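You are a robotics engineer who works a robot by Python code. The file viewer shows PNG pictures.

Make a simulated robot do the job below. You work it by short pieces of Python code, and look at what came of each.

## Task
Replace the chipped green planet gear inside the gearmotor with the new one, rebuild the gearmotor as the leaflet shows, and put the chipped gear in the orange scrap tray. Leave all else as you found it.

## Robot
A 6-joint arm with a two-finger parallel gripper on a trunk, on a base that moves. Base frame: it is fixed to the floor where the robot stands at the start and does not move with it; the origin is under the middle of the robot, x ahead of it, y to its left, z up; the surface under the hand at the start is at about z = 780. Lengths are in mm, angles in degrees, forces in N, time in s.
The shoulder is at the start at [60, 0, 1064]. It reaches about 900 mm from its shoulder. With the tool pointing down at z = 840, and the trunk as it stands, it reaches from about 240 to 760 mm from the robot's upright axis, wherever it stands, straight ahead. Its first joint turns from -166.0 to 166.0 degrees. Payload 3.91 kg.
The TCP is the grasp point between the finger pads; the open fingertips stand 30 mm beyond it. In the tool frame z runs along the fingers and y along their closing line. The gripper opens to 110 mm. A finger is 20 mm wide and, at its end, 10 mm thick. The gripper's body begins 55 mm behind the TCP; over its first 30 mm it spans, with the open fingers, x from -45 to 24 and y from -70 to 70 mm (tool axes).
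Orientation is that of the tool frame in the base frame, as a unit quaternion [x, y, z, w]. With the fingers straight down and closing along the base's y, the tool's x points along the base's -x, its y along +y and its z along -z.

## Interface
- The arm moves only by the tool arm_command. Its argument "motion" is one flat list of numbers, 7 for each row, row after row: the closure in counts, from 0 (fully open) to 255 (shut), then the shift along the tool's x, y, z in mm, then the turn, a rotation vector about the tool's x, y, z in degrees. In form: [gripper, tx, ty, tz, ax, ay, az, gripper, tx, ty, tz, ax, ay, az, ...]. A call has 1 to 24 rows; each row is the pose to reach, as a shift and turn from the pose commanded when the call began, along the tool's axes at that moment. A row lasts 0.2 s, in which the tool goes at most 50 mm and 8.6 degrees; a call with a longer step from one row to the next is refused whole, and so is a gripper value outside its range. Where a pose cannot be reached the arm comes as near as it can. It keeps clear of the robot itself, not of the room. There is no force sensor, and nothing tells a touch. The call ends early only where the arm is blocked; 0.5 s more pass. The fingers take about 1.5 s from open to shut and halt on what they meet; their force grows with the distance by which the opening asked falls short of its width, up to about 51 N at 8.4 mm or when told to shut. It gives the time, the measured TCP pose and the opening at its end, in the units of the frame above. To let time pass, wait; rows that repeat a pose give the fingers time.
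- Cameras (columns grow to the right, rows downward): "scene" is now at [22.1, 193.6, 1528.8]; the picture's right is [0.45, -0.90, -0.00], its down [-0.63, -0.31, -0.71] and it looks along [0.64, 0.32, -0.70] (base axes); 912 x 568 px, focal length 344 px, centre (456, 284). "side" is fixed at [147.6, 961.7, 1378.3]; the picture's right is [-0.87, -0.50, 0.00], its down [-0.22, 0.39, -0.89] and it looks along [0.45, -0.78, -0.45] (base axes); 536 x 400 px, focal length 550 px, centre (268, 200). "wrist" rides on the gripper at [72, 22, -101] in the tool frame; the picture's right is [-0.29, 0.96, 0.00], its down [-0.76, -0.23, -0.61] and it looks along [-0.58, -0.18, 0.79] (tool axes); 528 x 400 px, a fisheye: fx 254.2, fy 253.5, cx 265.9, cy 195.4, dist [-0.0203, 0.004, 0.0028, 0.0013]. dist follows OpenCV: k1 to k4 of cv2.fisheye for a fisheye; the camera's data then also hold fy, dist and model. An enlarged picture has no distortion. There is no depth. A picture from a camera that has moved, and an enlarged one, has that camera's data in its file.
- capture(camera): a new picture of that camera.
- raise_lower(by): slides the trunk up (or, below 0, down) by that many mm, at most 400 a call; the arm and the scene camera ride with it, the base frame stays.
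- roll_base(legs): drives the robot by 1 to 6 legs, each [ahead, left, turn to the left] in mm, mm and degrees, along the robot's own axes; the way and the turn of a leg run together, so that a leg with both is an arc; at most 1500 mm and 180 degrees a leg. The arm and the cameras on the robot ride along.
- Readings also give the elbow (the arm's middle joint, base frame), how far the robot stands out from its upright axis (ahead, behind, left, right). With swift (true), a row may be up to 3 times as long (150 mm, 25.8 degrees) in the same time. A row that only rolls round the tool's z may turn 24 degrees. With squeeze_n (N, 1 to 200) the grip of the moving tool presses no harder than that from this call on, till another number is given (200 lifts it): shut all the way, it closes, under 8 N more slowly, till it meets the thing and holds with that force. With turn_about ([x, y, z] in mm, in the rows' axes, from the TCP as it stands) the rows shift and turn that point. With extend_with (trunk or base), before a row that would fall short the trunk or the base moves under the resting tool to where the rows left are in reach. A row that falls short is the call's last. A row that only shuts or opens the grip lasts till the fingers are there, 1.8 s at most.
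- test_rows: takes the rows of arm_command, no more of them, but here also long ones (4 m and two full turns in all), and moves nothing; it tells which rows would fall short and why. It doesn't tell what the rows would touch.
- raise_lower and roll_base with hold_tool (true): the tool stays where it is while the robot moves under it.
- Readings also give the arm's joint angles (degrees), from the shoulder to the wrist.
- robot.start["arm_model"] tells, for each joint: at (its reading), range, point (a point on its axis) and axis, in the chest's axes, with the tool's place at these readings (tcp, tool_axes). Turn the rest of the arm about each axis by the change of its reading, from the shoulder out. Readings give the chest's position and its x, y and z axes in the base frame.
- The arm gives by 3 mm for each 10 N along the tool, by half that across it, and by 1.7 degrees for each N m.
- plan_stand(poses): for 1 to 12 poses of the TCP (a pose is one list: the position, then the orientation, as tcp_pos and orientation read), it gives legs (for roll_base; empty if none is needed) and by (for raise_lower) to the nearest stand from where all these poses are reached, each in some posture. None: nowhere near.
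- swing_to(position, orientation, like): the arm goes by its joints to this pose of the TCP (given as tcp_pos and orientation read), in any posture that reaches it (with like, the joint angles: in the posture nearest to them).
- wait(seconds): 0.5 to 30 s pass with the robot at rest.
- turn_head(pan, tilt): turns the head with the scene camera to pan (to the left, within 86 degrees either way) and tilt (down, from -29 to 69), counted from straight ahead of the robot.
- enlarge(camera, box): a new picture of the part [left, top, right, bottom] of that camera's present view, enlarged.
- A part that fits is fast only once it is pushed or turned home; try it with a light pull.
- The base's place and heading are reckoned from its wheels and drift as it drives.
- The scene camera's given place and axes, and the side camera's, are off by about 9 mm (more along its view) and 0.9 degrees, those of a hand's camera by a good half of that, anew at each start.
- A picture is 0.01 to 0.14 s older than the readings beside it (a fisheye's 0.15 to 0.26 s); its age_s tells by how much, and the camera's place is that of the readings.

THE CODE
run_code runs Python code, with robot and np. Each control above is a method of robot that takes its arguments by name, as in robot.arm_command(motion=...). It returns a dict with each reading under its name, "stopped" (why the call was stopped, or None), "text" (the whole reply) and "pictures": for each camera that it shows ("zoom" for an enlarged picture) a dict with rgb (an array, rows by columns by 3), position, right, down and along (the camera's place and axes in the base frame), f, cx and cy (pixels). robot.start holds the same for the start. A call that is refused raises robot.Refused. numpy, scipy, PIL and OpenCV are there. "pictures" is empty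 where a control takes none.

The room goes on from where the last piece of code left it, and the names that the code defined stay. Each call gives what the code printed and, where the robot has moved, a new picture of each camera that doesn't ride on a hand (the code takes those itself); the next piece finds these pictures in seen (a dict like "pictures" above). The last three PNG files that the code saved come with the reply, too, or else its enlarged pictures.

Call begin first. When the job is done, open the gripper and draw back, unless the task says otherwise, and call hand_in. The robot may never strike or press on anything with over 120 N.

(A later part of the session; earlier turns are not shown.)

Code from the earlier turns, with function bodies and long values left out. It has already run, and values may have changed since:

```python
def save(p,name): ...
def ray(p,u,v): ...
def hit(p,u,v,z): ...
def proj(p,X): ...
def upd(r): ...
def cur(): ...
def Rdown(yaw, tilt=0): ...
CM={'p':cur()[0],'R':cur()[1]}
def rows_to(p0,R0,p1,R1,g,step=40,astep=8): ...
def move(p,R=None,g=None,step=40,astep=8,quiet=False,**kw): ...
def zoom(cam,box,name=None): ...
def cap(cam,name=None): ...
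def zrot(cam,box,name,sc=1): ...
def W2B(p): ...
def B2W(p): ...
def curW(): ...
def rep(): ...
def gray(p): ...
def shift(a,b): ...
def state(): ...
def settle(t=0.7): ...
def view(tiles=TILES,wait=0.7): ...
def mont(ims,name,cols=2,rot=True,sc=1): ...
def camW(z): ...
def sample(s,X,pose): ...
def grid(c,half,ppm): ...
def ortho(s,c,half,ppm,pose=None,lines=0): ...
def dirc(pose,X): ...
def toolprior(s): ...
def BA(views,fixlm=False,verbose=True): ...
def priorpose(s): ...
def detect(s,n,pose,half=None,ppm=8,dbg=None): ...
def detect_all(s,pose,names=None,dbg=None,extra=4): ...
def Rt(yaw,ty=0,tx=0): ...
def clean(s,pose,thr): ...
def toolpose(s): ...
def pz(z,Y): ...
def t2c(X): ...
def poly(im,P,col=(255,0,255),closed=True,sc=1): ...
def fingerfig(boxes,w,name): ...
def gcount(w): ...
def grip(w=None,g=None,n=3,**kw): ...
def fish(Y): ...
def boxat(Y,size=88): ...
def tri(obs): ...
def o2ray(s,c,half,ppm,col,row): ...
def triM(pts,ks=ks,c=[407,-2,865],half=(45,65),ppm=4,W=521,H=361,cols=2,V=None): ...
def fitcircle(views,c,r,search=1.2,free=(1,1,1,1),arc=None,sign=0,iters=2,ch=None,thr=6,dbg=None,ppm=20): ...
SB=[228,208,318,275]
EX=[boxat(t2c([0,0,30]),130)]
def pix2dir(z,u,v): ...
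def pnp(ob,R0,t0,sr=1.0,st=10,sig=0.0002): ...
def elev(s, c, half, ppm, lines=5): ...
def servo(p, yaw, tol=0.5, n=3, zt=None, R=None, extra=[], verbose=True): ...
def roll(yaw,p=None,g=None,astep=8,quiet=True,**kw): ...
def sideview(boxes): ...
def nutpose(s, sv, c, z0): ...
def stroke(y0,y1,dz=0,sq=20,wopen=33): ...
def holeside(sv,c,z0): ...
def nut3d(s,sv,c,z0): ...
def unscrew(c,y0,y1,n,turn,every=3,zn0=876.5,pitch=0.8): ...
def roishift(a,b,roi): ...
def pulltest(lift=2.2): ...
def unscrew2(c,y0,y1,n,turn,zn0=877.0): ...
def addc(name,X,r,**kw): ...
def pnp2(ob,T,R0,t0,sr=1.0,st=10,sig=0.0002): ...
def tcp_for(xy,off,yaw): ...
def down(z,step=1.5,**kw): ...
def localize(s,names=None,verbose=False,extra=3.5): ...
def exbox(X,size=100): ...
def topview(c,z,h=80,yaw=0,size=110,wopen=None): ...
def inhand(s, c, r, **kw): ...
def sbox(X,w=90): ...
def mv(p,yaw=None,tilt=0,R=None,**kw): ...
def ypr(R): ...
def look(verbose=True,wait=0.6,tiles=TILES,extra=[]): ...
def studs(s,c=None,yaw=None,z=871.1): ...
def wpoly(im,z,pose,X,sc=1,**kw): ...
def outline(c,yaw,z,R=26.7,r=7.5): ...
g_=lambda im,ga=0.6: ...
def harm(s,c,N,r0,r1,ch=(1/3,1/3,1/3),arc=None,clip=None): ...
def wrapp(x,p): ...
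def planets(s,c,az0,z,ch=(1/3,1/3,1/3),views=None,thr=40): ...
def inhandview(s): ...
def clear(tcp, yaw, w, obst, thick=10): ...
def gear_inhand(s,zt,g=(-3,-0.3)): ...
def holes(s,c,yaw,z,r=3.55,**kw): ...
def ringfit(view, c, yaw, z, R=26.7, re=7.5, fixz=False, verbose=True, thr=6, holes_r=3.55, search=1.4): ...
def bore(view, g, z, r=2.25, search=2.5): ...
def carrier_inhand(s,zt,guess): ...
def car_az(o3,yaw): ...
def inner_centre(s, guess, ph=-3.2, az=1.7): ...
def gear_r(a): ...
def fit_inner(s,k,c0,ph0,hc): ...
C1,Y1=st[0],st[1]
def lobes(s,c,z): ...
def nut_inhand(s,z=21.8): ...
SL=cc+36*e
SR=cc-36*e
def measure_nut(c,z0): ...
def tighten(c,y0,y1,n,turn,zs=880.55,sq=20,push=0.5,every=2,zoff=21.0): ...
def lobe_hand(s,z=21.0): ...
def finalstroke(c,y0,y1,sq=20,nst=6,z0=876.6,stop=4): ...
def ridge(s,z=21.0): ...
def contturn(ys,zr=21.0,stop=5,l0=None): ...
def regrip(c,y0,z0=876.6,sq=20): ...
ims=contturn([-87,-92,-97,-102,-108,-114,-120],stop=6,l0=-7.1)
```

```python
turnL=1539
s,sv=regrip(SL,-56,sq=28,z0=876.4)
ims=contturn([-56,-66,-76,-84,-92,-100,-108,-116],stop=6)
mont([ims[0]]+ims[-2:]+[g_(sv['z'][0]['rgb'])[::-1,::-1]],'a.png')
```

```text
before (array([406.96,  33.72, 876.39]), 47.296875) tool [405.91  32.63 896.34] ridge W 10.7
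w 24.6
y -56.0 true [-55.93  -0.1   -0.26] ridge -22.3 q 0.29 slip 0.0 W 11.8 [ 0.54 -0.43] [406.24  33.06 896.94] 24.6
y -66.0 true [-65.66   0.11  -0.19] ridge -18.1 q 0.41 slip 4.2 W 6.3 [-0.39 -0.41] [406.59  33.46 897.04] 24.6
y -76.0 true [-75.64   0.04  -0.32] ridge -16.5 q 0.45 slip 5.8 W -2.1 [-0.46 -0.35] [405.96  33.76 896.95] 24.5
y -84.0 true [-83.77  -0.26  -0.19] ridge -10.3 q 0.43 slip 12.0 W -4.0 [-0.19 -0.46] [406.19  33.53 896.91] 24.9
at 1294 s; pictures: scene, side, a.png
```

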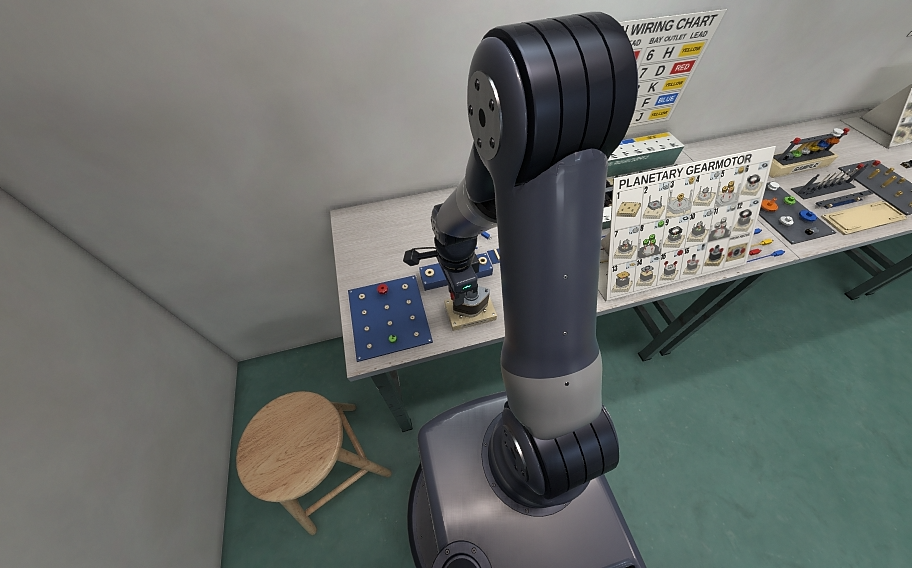

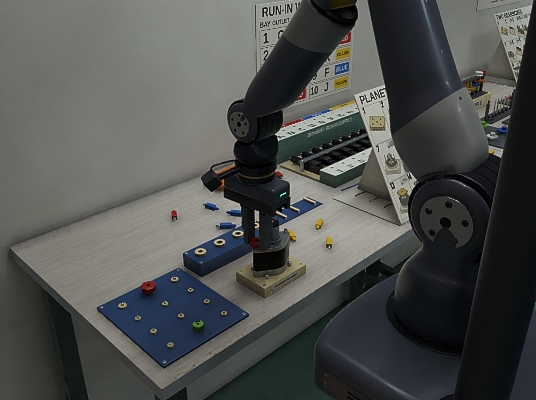

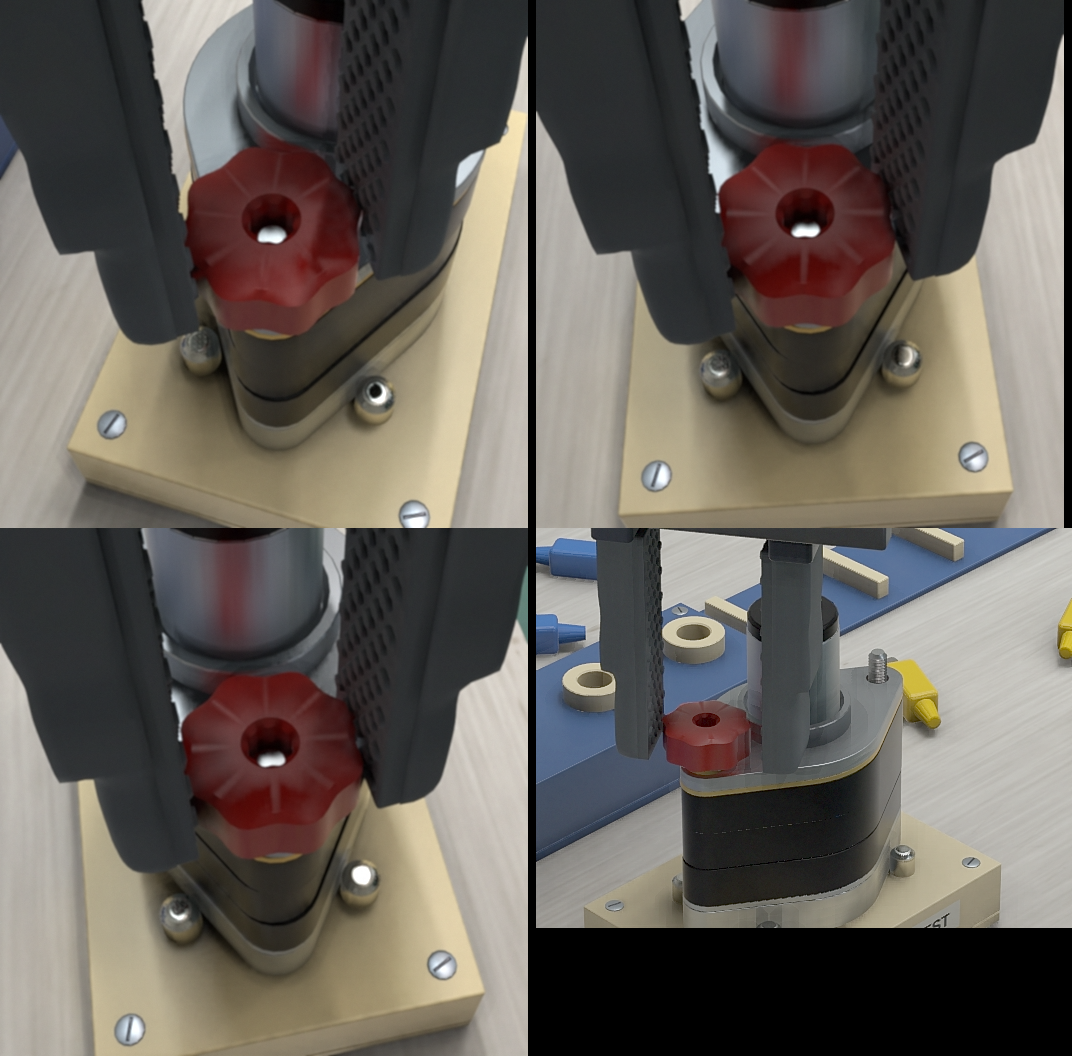

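```python
s,sv=regrip(SL,-64,sq=42,z0=876.4)
ims=contturn([-64,-69,-74,-79,-84,-89,-94,-99,-104],stop=7)
mont([ims[0]]+ims[-2:]+[g_(sv['z'][0]['rgb'])[::-1,::-1]],'a.png')
```

```text
before (array([406.36,  33.29, 876.12]), 44.796875) tool [405.92  32.76 896.81] ridge W -6.1
w 24.5
y -64.0 true [-64.13  -0.05  -0.11] ridge 16.2 q 0.40 slip 0.0 W -2.9 [ 0.1  -0.48] [405.94  32.63 896.69] 24.5
y -69.0 true [-68.77  -0.    -0.21] ridge 15.8 q 0.43 slip -0.4 W -7.9 [ 0.03 -0.49] [406.66  33.41 896.94] 24.5
y -74.0 true [-74.08   0.13  -0.13] ridge 17.9 q 0.43 slip 1.7 W -11.2 [-0.25 -0.47] [406.9   33.75 896.72] 24.2
y -79.0 true [-78.77  -0.04  -0.36] ridge 20.1 q 0.41 slip 3.8 W -13.7 [-0.23 -0.49] [405.99  33.66 896.95] 24.7
y -84.0 true [-83.64   0.11  -0.2 ] ridge 21.1 q 0.42 slip 4.9 W -17.5 [-0.25 -0.49] [406.67  33.47 896.83] 24.7
y -89.0 true [-88.87   0.07  -0.07] ridge 21.4 q 0.39 slip 5.2 W -22.4 [-0.26 -0.49] [406.52  33.33 896.81] 24.7
y -94.0 true [-93.79   0.08  -0.18] ridge 21.7 q 0.32 slip 5.5 W 17.9 [-0.25 -0.49] [406.16  33.5  896.73] 24.7
y -99.0 true [-98.86   0.03  -0.37] ridge 22.4 q 0.30 slip 6.1 W 13.5 [-0.19 -0.5 ] [405.7   32.73 897.41] 24.7
y -104.0 true [-103.98    0.08   -0.22] ridge -21.8 q 0.25 slip 6.9 W 9.2 [-0.11 -0.52] [406.24  32.69 897.15] 24.7
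at 1323 s; pictures: scene, side, a.png
```

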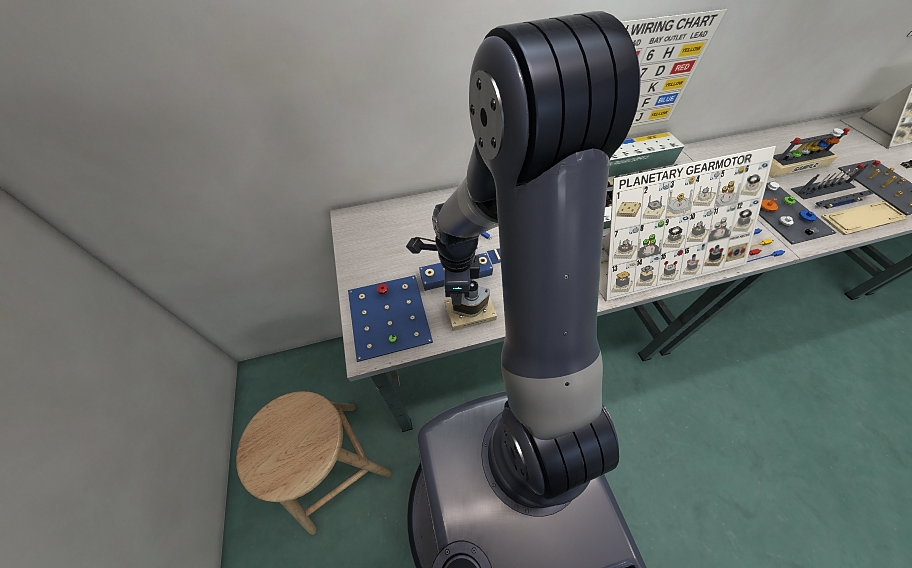

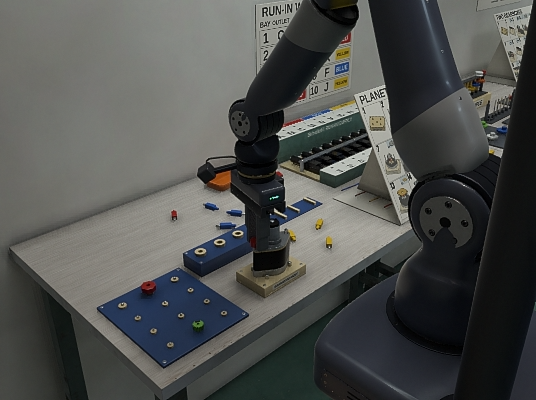

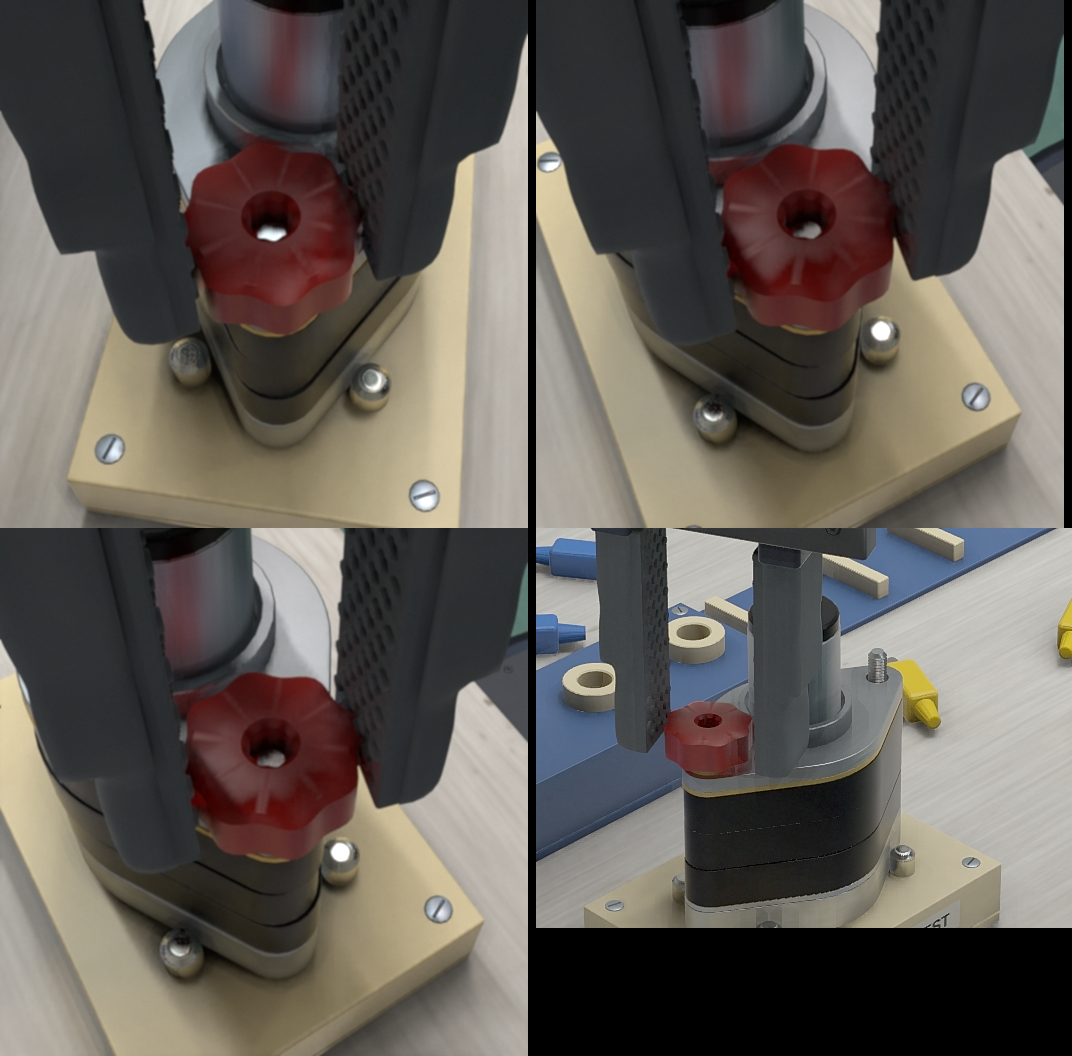

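```python
grip(33,n=2,squeeze_n=20);roll(-64,astep=12)
s,sv,m,lb=measure_nut(SL,876.3);print(m,'ridge W %.1f'%((ridge(s)[1]+s['ypr'][0]+22.5)%45-22.5))
down(915,step=6);down(956,step=25)
s=topview(C1,871.1,h=85,size=170,wopen=40)
a=fitcircle([s],(*SR,871.1),2.1,search=1.8,sign=-1,thr=30,free=(1,1,0,1),iters=4);print('right stud',a)
b=nutpose(s,None,m[0][:2],876.3);print('left nut',b)
sT=s;svT=sideview([SB])
mv([520,150,956],0,quiet=True)
s=topview((517.07,194.5),804.6,h=75,wopen=40)
a2=nutpose(s,None,(517.07,194.5),804.6);print(a2,lobes(s,a2[0],801))
mont([sT['z'][-1]['rgb'],g_(svT['z'][0]['rgb'])[::-1,::-1],s['z'][-1]['rgb']],'a.png')
```

```text
(array([406.14,  33.81, 876.28]), 45.125) ridge W 8.9
true [474.84 -19.59 955.69] -cmd [ 0.43 -1.06 -0.41] yaw,tilt [0.1  0.3  0.15] w 40.5 nlm 11 maxres 0.20
right stud (array([406.68, -38.07, 871.1 ,   2.13]), 0.002672096420119452, 90)
left nut (array([406.2 ,  33.91, 876.3 ,   4.15]), 0.004913872704209954, 90)
true [585.09 177.59 877.83] -cmd [ 0.31 -1.06 -1.77] yaw,tilt [ 0.01 -0.18 -0.19] w 40.5 nlm 4 maxres 0.16
(array([517.18, 194.67, 804.6 ,   4.15]), 0.0029650608600664263, 90) (np.float64(4.588678553160931), np.float64(13.00402777777778), np.float64(0.6194048837409211))
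at 1334 s; pictures: scene, side, a.png
```

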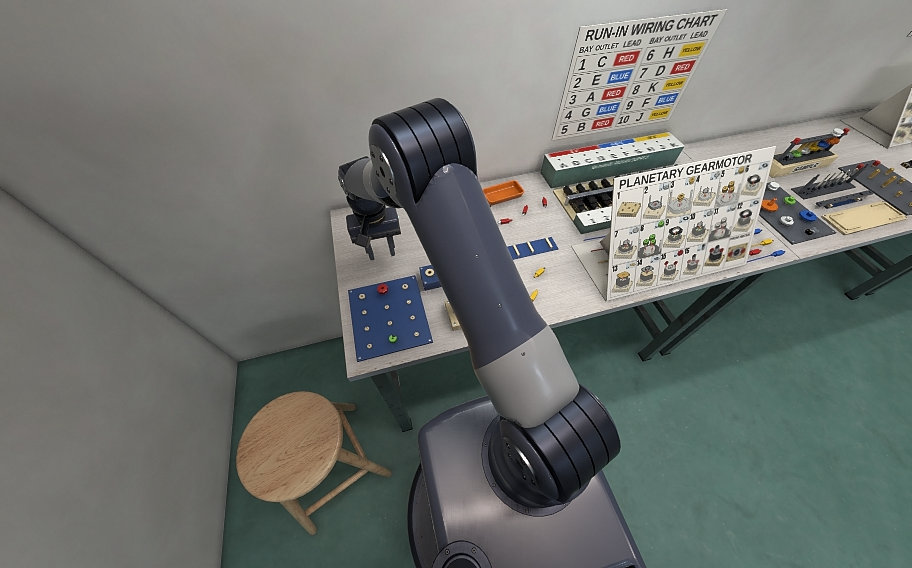

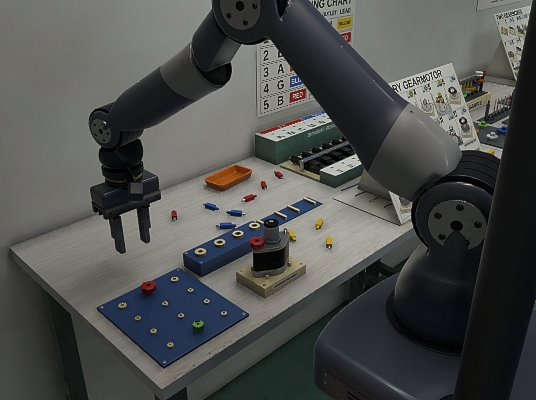

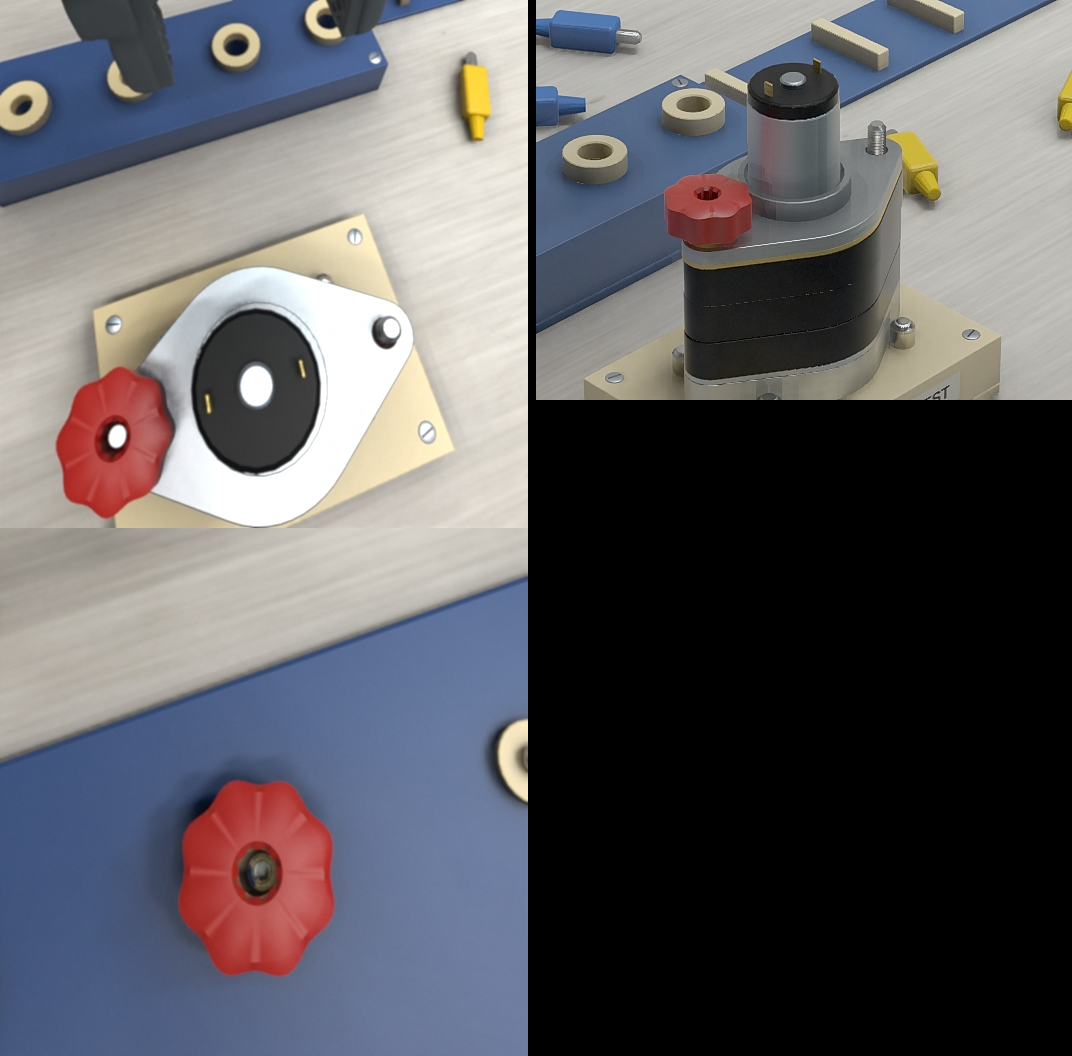

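```python
SR=a[0][:2].copy();SLn=b[0][:2].copy();N2=a2[0][:2].copy()
tt=tcp_for(N2,(0.3,-0.3),0)
mv([*(tt+[0,1.0]),858],0,quiet=True)
mv([*(tt+[0,1.0]),845],0,step=6,quiet=True)
s=servo([*tt,843],0,tol=0.7,zt=1.5,extra=EX)
down(826.6,step=5)
s=servo([*tt,826.2],0,tol=0.6,zt=0.7,n=2,extra=EX)
w=grip(g=255,n=2,squeeze_n=20);print(w)
s2=look(extra=EX);zr=s2['tp'][2]-804.6;print(zr,nut_inhand(s2,zr))
down(832,step=2);down(850,step=6)
s3=look(extra=EX);print(nut_inhand(s3,zr))
mont([s2['z'][-1]['rgb'],s3['z'][-1]['rgb']],'a.png')
```

```text
true [517.74 194.78 844.99] -cmd [ 0.27 -1.19 -0.01] yaw,tilt [-0.05 -0.19 -0.2 ] w 40.5 nlm 7 maxres 0.09
true [517.2  194.8  843.13] -cmd [-0.28 -1.17 -0.18] yaw,tilt [-0.04 -0.14 -0.2 ] w 40.5 nlm 8 maxres 0.07
true [517.53 195.46 826.51] -cmd [ 0.06 -0.51 -0.09] yaw,tilt [-0.05 -0.11 -0.19] w 40.5 nlm 7 maxres 0.26
25.1
true [517.3  195.19 826.47] -cmd [-0.18 -0.79 -0.13] yaw,tilt [-0.   -0.1  -0.02] w 25.1 nlm 7 maxres 0.23
21.8681099126037 ((array([-0.17, -0.39, 21.87,  4.15]), 0.004913749481107121, 88), (array([ 0.19, -0.3 , 21.26,  4.15]), 0.004437823830031995, 88))
true [517.43 194.55 850.5 ] -cmd [-0.05 -1.42  0.5 ] yaw,tilt [ 0.01 -0.11 -0.01] w 25.1 nlm 7 maxres 0.12
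((array([-0.2 , -0.4 , 21.87,  4.15]), 0.041750626933631185, 90), (array([-0.21, -0.41, 21.88,  4.15]), 0.004685707745579748, 90))
at 1344 s; pictures: scene, side, a.png
```

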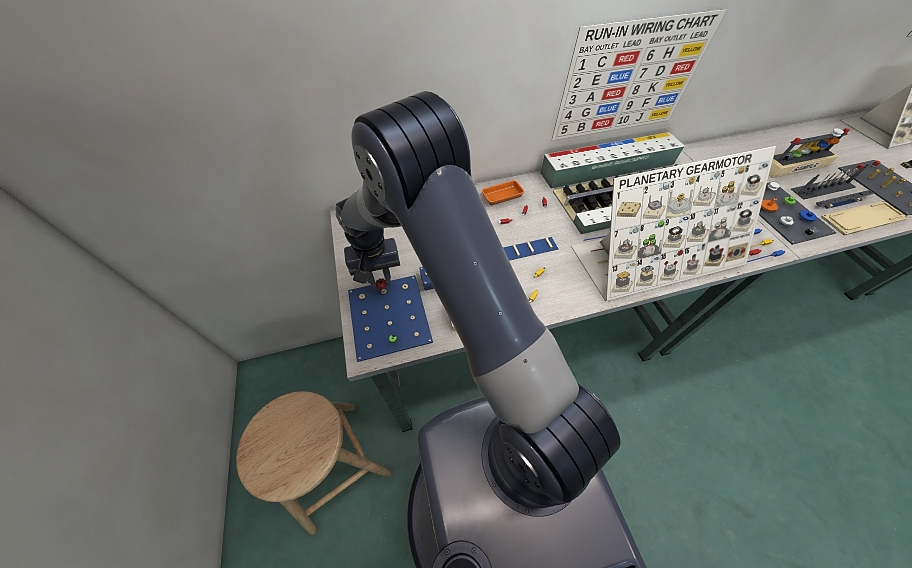

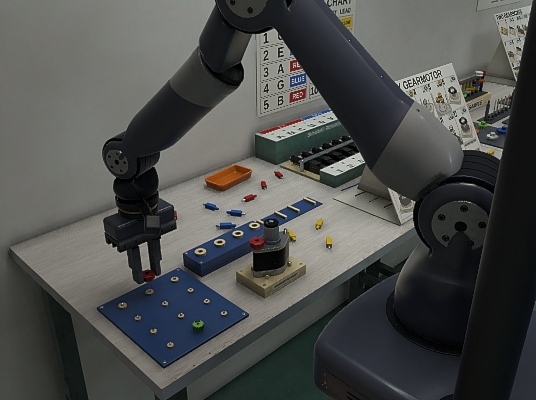

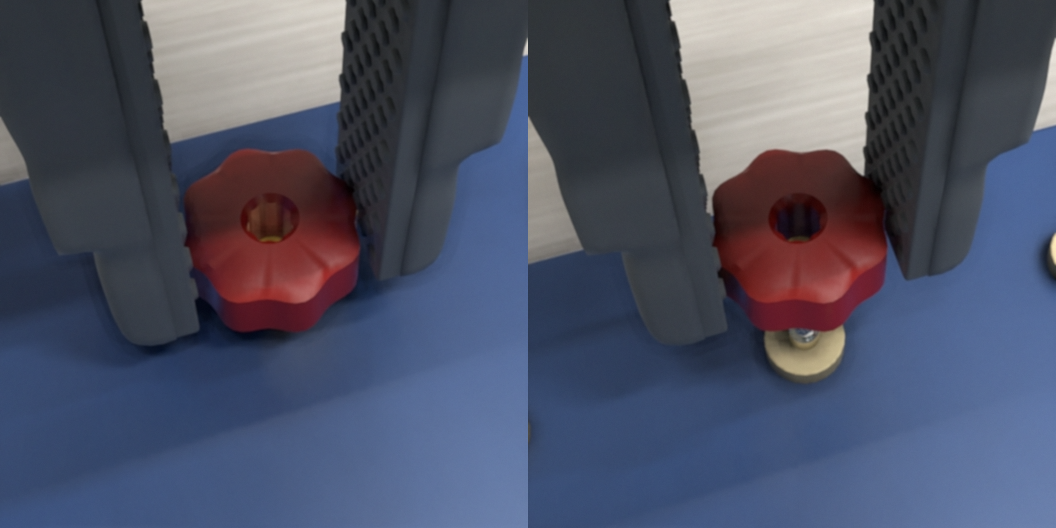

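```python
OFFN=(-0.05,-0.38,21.6)
down(956,step=30)
t=tcp_for(SR,OFFN,124);print(t)
mv([440,20,958],60,quiet=True)
mv([*t,956],124,quiet=True)
s=look(extra=EX)
mv(s['cp']+np.array([*t,922])-s['tp'],124,step=12,quiet=True)
s=look(extra=EX)
mv(s['cp']+np.array([*t,911.5])-s['tp'],124,step=4,quiet=True)
s=servo([*t,911],124,tol=0.35,zt=0.8,n=4,extra=EX)
print(t,nut_inhand(s,21.6))
sv=sideview([SB])
mont([s['z'][-1]['rgb'][::-1,::-1],g_(sv['z'][0]['rgb'])],'a.png',rot=False)
```

```text
[406.39 -38.33]
true [405.82 -39.88 955.5 ] -cmd [-0.57 -1.55 -0.5 ] yaw,tilt [123.84   0.01  -0.4 ] w 25.0 nlm 9 maxres 0.33
true [406.49 -38.41 920.69] -cmd [-0.47 -1.63 -1.8 ] yaw,tilt [123.76   0.08  -0.22] w 25.0 nlm 8 maxres 0.32
true [406.35 -38.05 912.42] -cmd [-0.52 -1.35 -0.88] yaw,tilt [123.74   0.04  -0.18] w 25.0 nlm 7 maxres 0.31
true [407.02 -38.54 911.45] -cmd [ 0.15 -1.6  -0.65] yaw,tilt [123.78   0.09  -0.21] w 25.0 nlm 7 maxres 0.35
true [407.01 -38.54 911.48] -cmd [ 0.68 -1.6  -0.62] yaw,tilt [123.78   0.1   -0.21] w 25.0 nlm 7 maxres 0.41
true [406.32 -37.61 911.5 ] -cmd [ 0.52 -0.85 -0.6 ] yaw,tilt [123.76   0.05  -0.21] w 25.0 nlm 7 maxres 0.37
true [405.88 -38.7  911.56] -cmd [ 0.08 -1.33 -0.11] yaw,tilt [123.77   0.07  -0.24] w 25.0 nlm 7 maxres 0.39
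[406.39 -38.33] ((array([ 0.03, -0.35, 21.6 ,  4.15]), 0.0377311982573989, 78), (array([ 0.26, -0.29, 21.18,  4.15]), 0.043571582329194225, 76))
at 1358 s; pictures: scene, side, a.png
```

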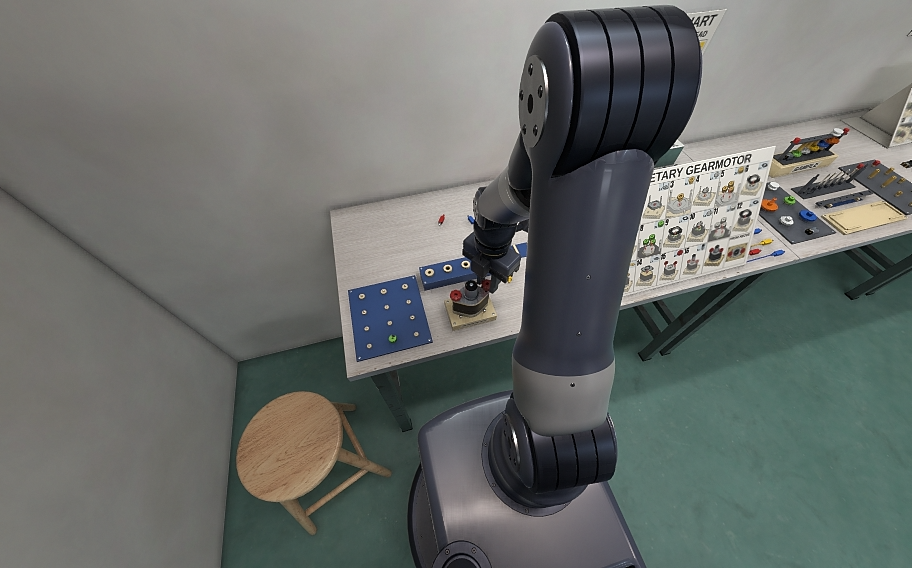

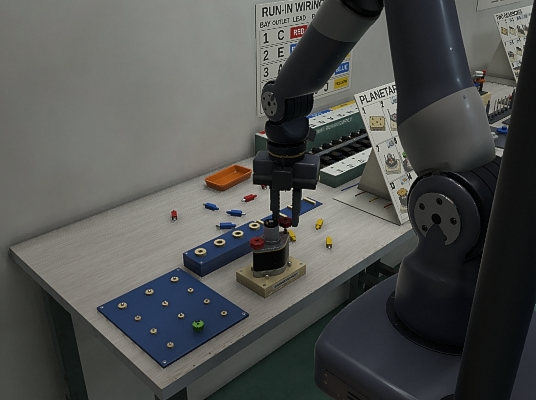

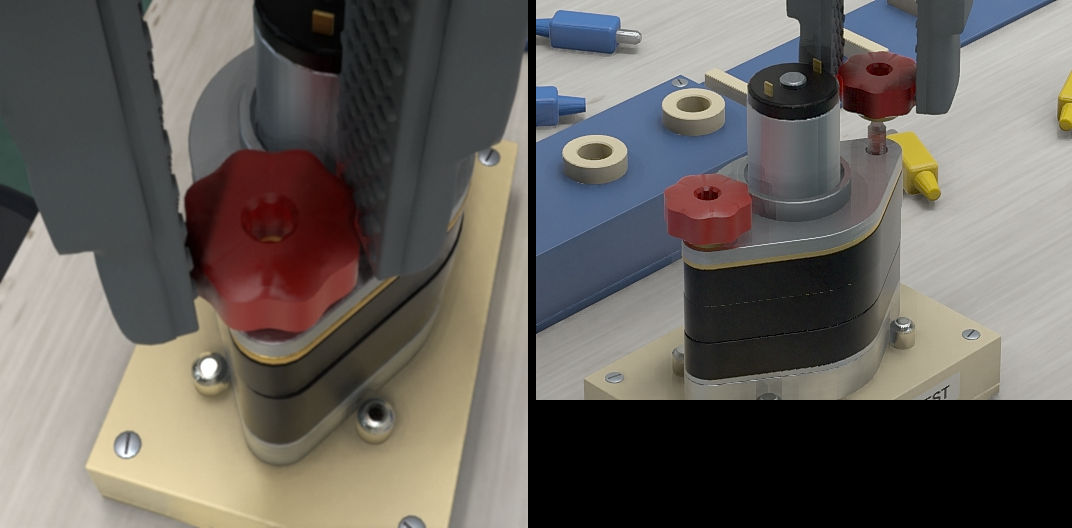

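```python
c=B2W(CM['p']);mv([c[0]+0.35,c[1]+0.3,c[2]-2.8],124,step=1.5,quiet=True)
s=look(extra=EX);print(t-s['tp'][:2],nut_inhand(s,21.6)[0])
for i in range(2):
    c=B2W(CM['p']);down(c[2]-2.2,step=1.1)
    s=look(extra=EX);n_=nut_inhand(s,21.6)[0];print(t-s['tp'][:2],n_)
    if np.hypot(n_[0][0]+0.0,n_[0][1]+0.37)>0.5 or (s['tp']-s['cp'])[2]>1.2:break
sv=sideview([SB])
mont([s['z'][-1]['rgb'][::-1,::-1],g_(sv['z'][0]['rgb'])],'a.png',rot=False)
```

```text
true [406.13 -37.9  908.97] -cmd [-0.02 -0.83  0.09] yaw,tilt [123.82   0.11  -0.21] w 25.0 nlm 7 maxres 0.39
[ 0.26 -0.43] (array([ 0.  , -0.35, 21.6 ,  4.15]), 0.044296304213403914, 77)
true [406.9  -38.13 906.21] -cmd [ 0.74 -1.06 -0.46] yaw,tilt [123.76   0.06  -0.18] w 25.0 nlm 6 maxres 0.36
[-0.51 -0.2 ] (array([ 0.01, -0.34, 21.6 ,  4.15]), 0.0383452989164379, 75)
true [406.64 -38.21 903.34] -cmd [ 0.48 -1.14 -1.14] yaw,tilt [123.75   0.06  -0.17] w 25.0 nlm 6 maxres 0.34
[-0.25 -0.12] (array([ 0.01, -0.35, 21.6 ,  4.15]), 0.04666816380761851, 74)
at 1368 s; pictures: scene, side, a.png
```

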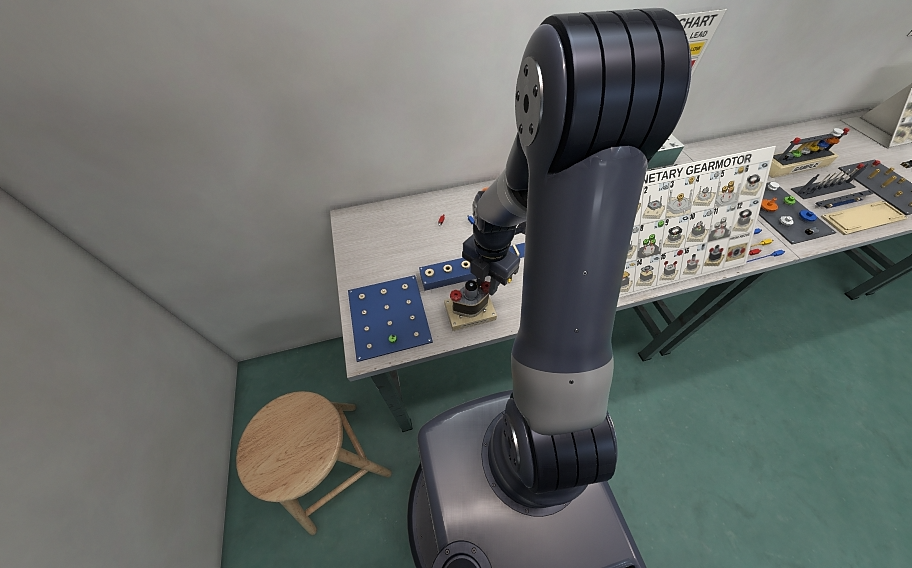

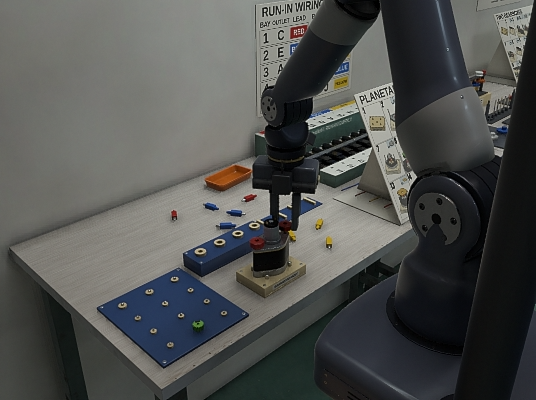

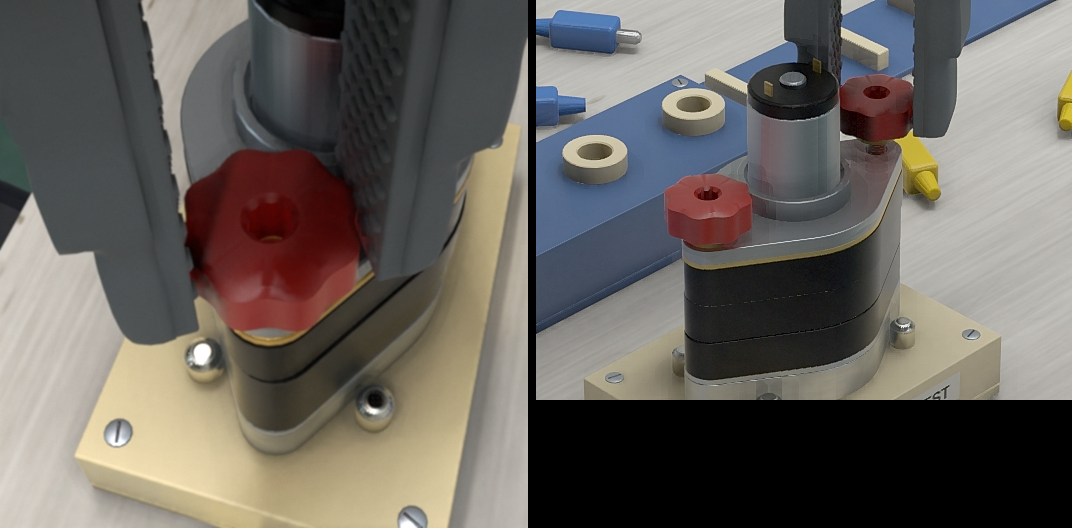

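```python
down(902.6,step=0.9)
s=look(extra=EX);print(t-s['tp'][:2],nut_inhand(s,21.6)[0])
down(901.1,step=0.7)
s=look(extra=EX);print(t-s['tp'][:2],nut_inhand(s,21.6)[0])
sv=sideview([SB]);print(nut3d(s,sv,SR,880.6))
c=B2W(CM['p']);d=tcp_for(SR,OFFN,56.5)-tcp_for(SR,OFFN,124);print(d)
roll(56.5,[c[0]+d[0],c[1]+d[1],c[2]-0.2],astep=6)
s3=look(extra=EX);print(nut_inhand(s3,21.6)[0])
sv3=sideview([SB]);print(nut3d(s3,sv3,SR,880.4))
mont([s['z'][-1]['rgb'][::-1,::-1],g_(sv['z'][0]['rgb']),s3['z'][-1]['rgb'][::-1,::-1],g_(sv3['z'][0]['rgb'])],'a.png',rot=False)
```

```text
true [406.79 -38.91 901.86] -cmd [ 0.64 -1.84 -0.74] yaw,tilt [123.74   0.06  -0.16] w 25.0 nlm 6 maxres 0.36
[-0.4   0.58] (array([ 0.02, -0.37, 21.6 ,  4.15]), 0.0439372169771981, 72)
true [406.71 -38.81 901.79] -cmd [ 0.55 -1.74  0.69] yaw,tilt [123.71  -0.03  -0.21] w 25.0 nlm 6 maxres 0.32
[-0.32  0.49] (array([ 0.05, -0.37, 21.6 ,  4.15]), 0.05129700145954619, 73)
(array([407.17, -38.74, 880.4 ]), 47.5234375)
[-0.06  0.42]
true [406.51 -38.04 901.39] -cmd [ 0.41 -1.39  0.49] yaw,tilt [56.59 -0.14 -0.1 ] w 25.0 nlm 5 maxres 0.34
(array([ 0.02, -0.39, 21.6 ,  4.15]), 0.03866787710537167, 75)
None
at 1382 s; pictures: scene, side, a.png
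```

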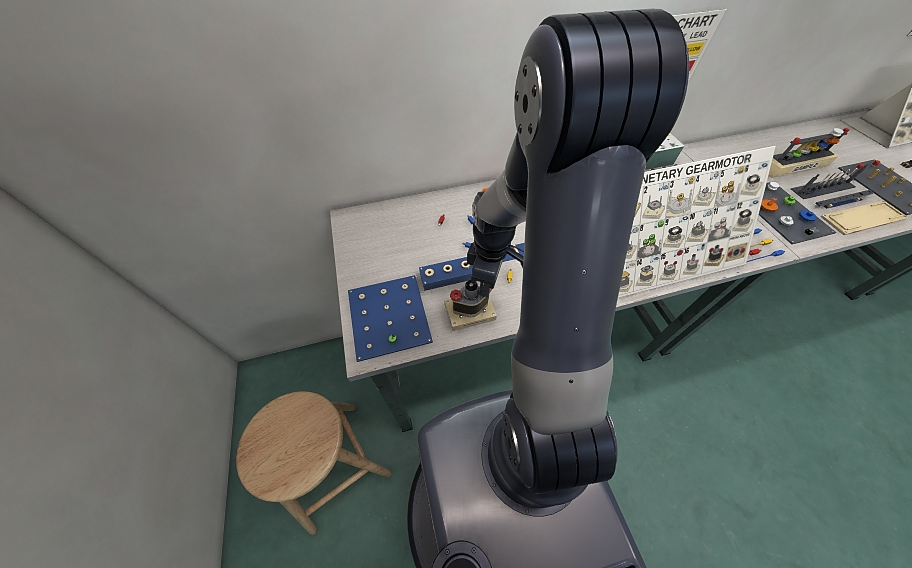

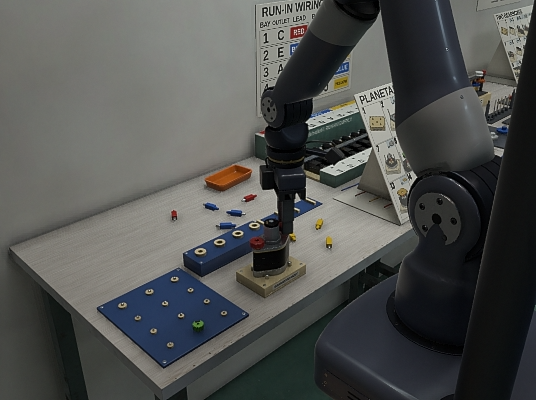

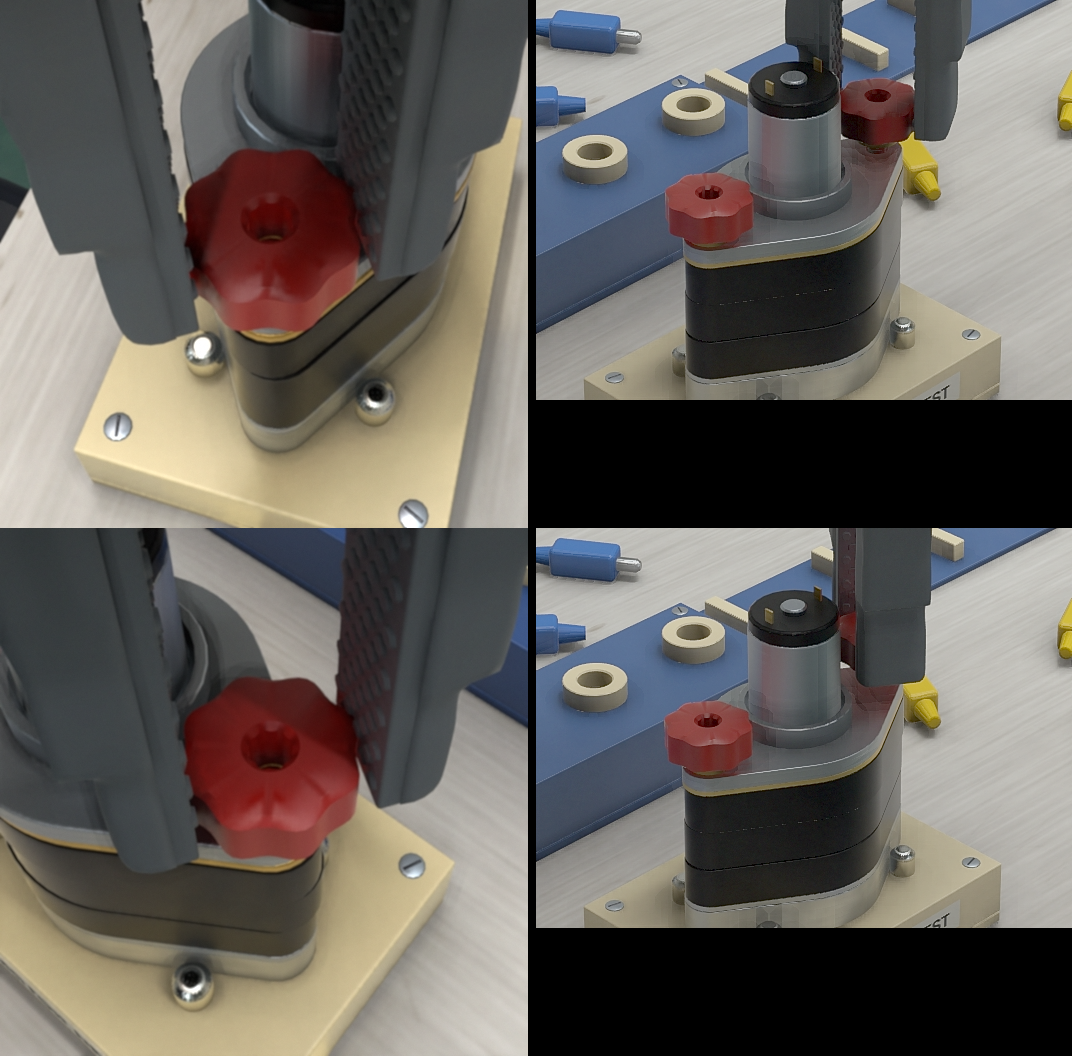

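```python
SR=np.array([406.9,-38.4])
turnR,out=tighten(SR,124,56.5,7,67.5,zs=880.5,every=2,zoff=21.6,push=0.5)
s,sv=out[-1]
mont([s['z'][-1]['rgb'][::-1,::-1],g_(sv['z'][0]['rgb'])],'a.png',rot=False)
```

```text
turn 67.5 exp 880.31 (array([406.71, -38.4 , 880.26]), 48.2578125) lobe 15.469148005849785 tool [406.14 -37.7  901.99] [ 0.05 -1.05  0.07]
  w 25.2 25.2 yaw [56.4  -0.25 -0.04]
  w 25.0 25.0 yaw [56.4  -0.19 -0.14]
turn 202.5 exp 879.94 (array([406.8 , -38.38, 879.88]), 48.9140625) lobe 15.55584169904019 tool [405.95 -38.16 901.34] [-0.15 -1.51 -0.2 ]
  w 25.1 25.0 yaw [56.51 -0.07  0.09]
  w 25.0 25.0 yaw [56.29 -0.16  0.03]
turn 337.5 exp 879.56 (array([406.46, -38.21, 879.52]), 48.9296875) lobe 15.297947136563446 tool [406.65 -37.69 900.39] [ 0.55 -1.04 -0.78]
  w 25.0 25.0 yaw [56.66  0.07 -0.09]
  w 24.5 24.9 yaw [56.3  -0.04  0.25]
turn 472.5 exp 879.19 (array([406.99, -37.79, 879.13]), 49.1875) lobe 15.597433532647065 tool [406.06 -37.26 900.41] [-0.04 -0.61 -0.38]
  w 25.1 25.1 yaw [56.66 -0.16  0.02]
at 1426 s; pictures: scene, side, a.png
```

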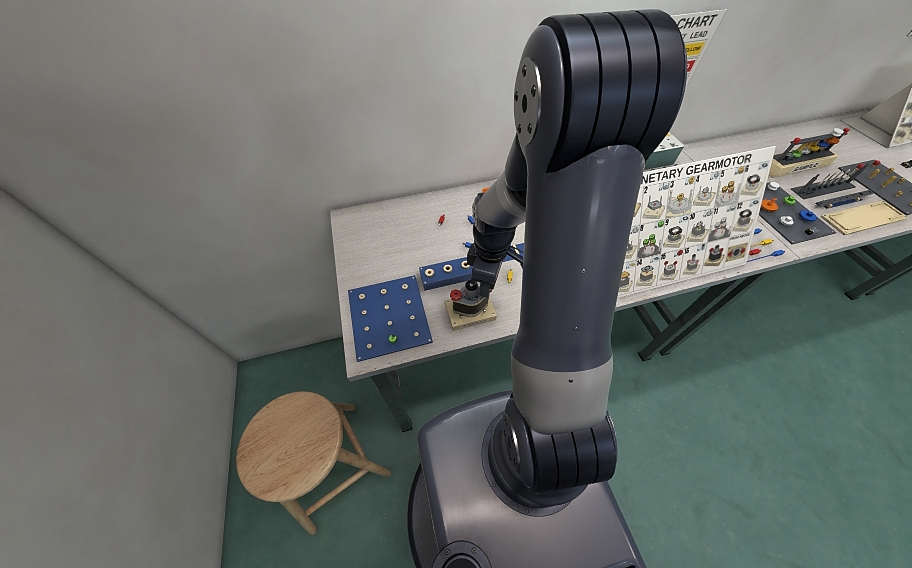

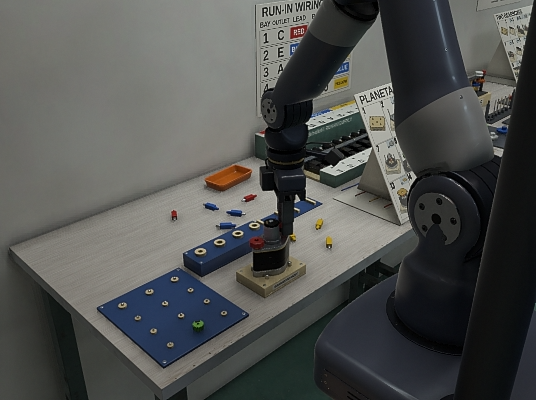

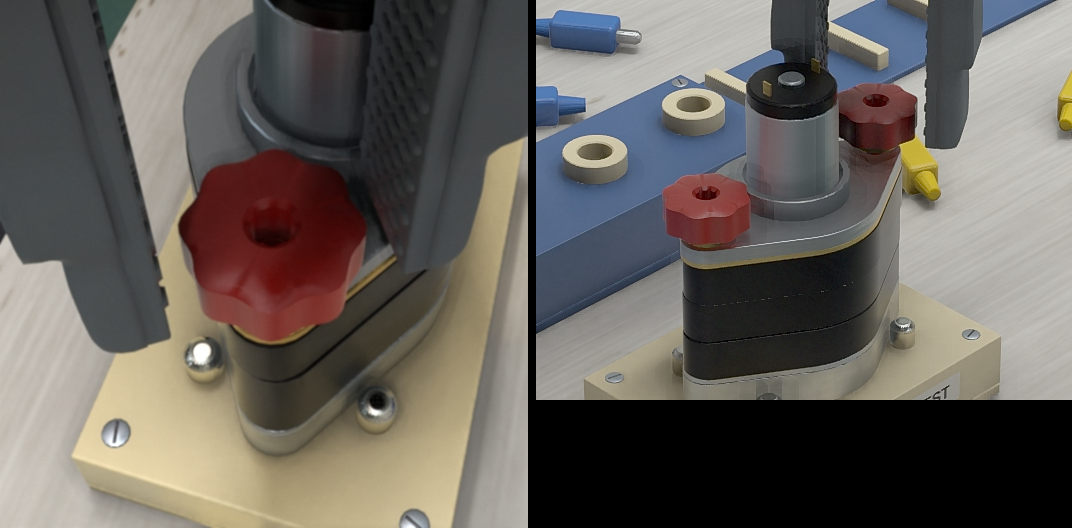

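```python
print(turnR)
c=B2W(CM['p']);grip(33,n=1);mv([c[0]+0.2,c[1]-0.2,c[2]+0.4],56.5,quiet=True)
turnR,out=tighten(SR,124,56.5,13,turnR,zs=880.45,every=4,zoff=21.5,push=0.3)
print(turnR)
s,sv=out[-1]
mont([s['z'][-1]['rgb'][::-1,::-1],g_(sv['z'][0]['rgb'])],'a.png',rot=False)
```

```text
540.0
turn 540.0 exp 878.95 (array([406.43, -38.43, 878.95]), 48.328125) lobe -6.319282257228934 tool [407.15 -37.71 899.24] [ 0.85 -0.86 -1.21]
  w 24.3 24.2 yaw [56.3  0.   0. ]
  w 25.3 25.2 yaw [56.51 -0.18 -0.14]
  w 24.9 24.9 yaw [56.19 -0.16  0.03]
  w 25.1 25.0 yaw [56.51 -0.16  0.02]
turn 810.0 exp 878.20 (array([406.98, -38.51, 878.2 ]), 45.9453125) lobe -6.124856024085011 tool [406.82 -37.32 898.63] [ 0.52 -0.47 -1.07]
  w 25.1 25.1 yaw [56.29 -0.25 -0.04]
  w 24.9 24.9 yaw [56.4  -0.09 -0.07]
  w 25.2 25.2 yaw [56.51 -0.32  0.05]
  w 24.9 24.9 yaw [56.4  0.   0. ]
turn 1080.0 exp 877.45 (array([406.57, -38.42, 877.46]), 49.46875) lobe -6.517586062575089 tool [406.26 -37.72 898.21] [-0.04 -0.87 -0.74]
  w 24.8 24.8 yaw [56.4  -0.03 -0.16]
  w 25.3 25.2 yaw [56.29 -0.09 -0.07]
  w 25.2 25.2 yaw [56.4   0.07 -0.09]
  w 25.3 25.3 yaw [56.51 -0.28 -0.2 ]
turn 1350.0 exp 876.70 (array([406.74, -38.85, 876.76]), 48.140625) lobe -5.361896144035272 tool [406.89 -37.5  897.63] [ 0.59 -0.65 -0.57]
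  w 25.0 24.9 yaw [56.4  -0.21 -0.3 ]
1417.5
at 1514 s; pictures: scene, side, a.png
```

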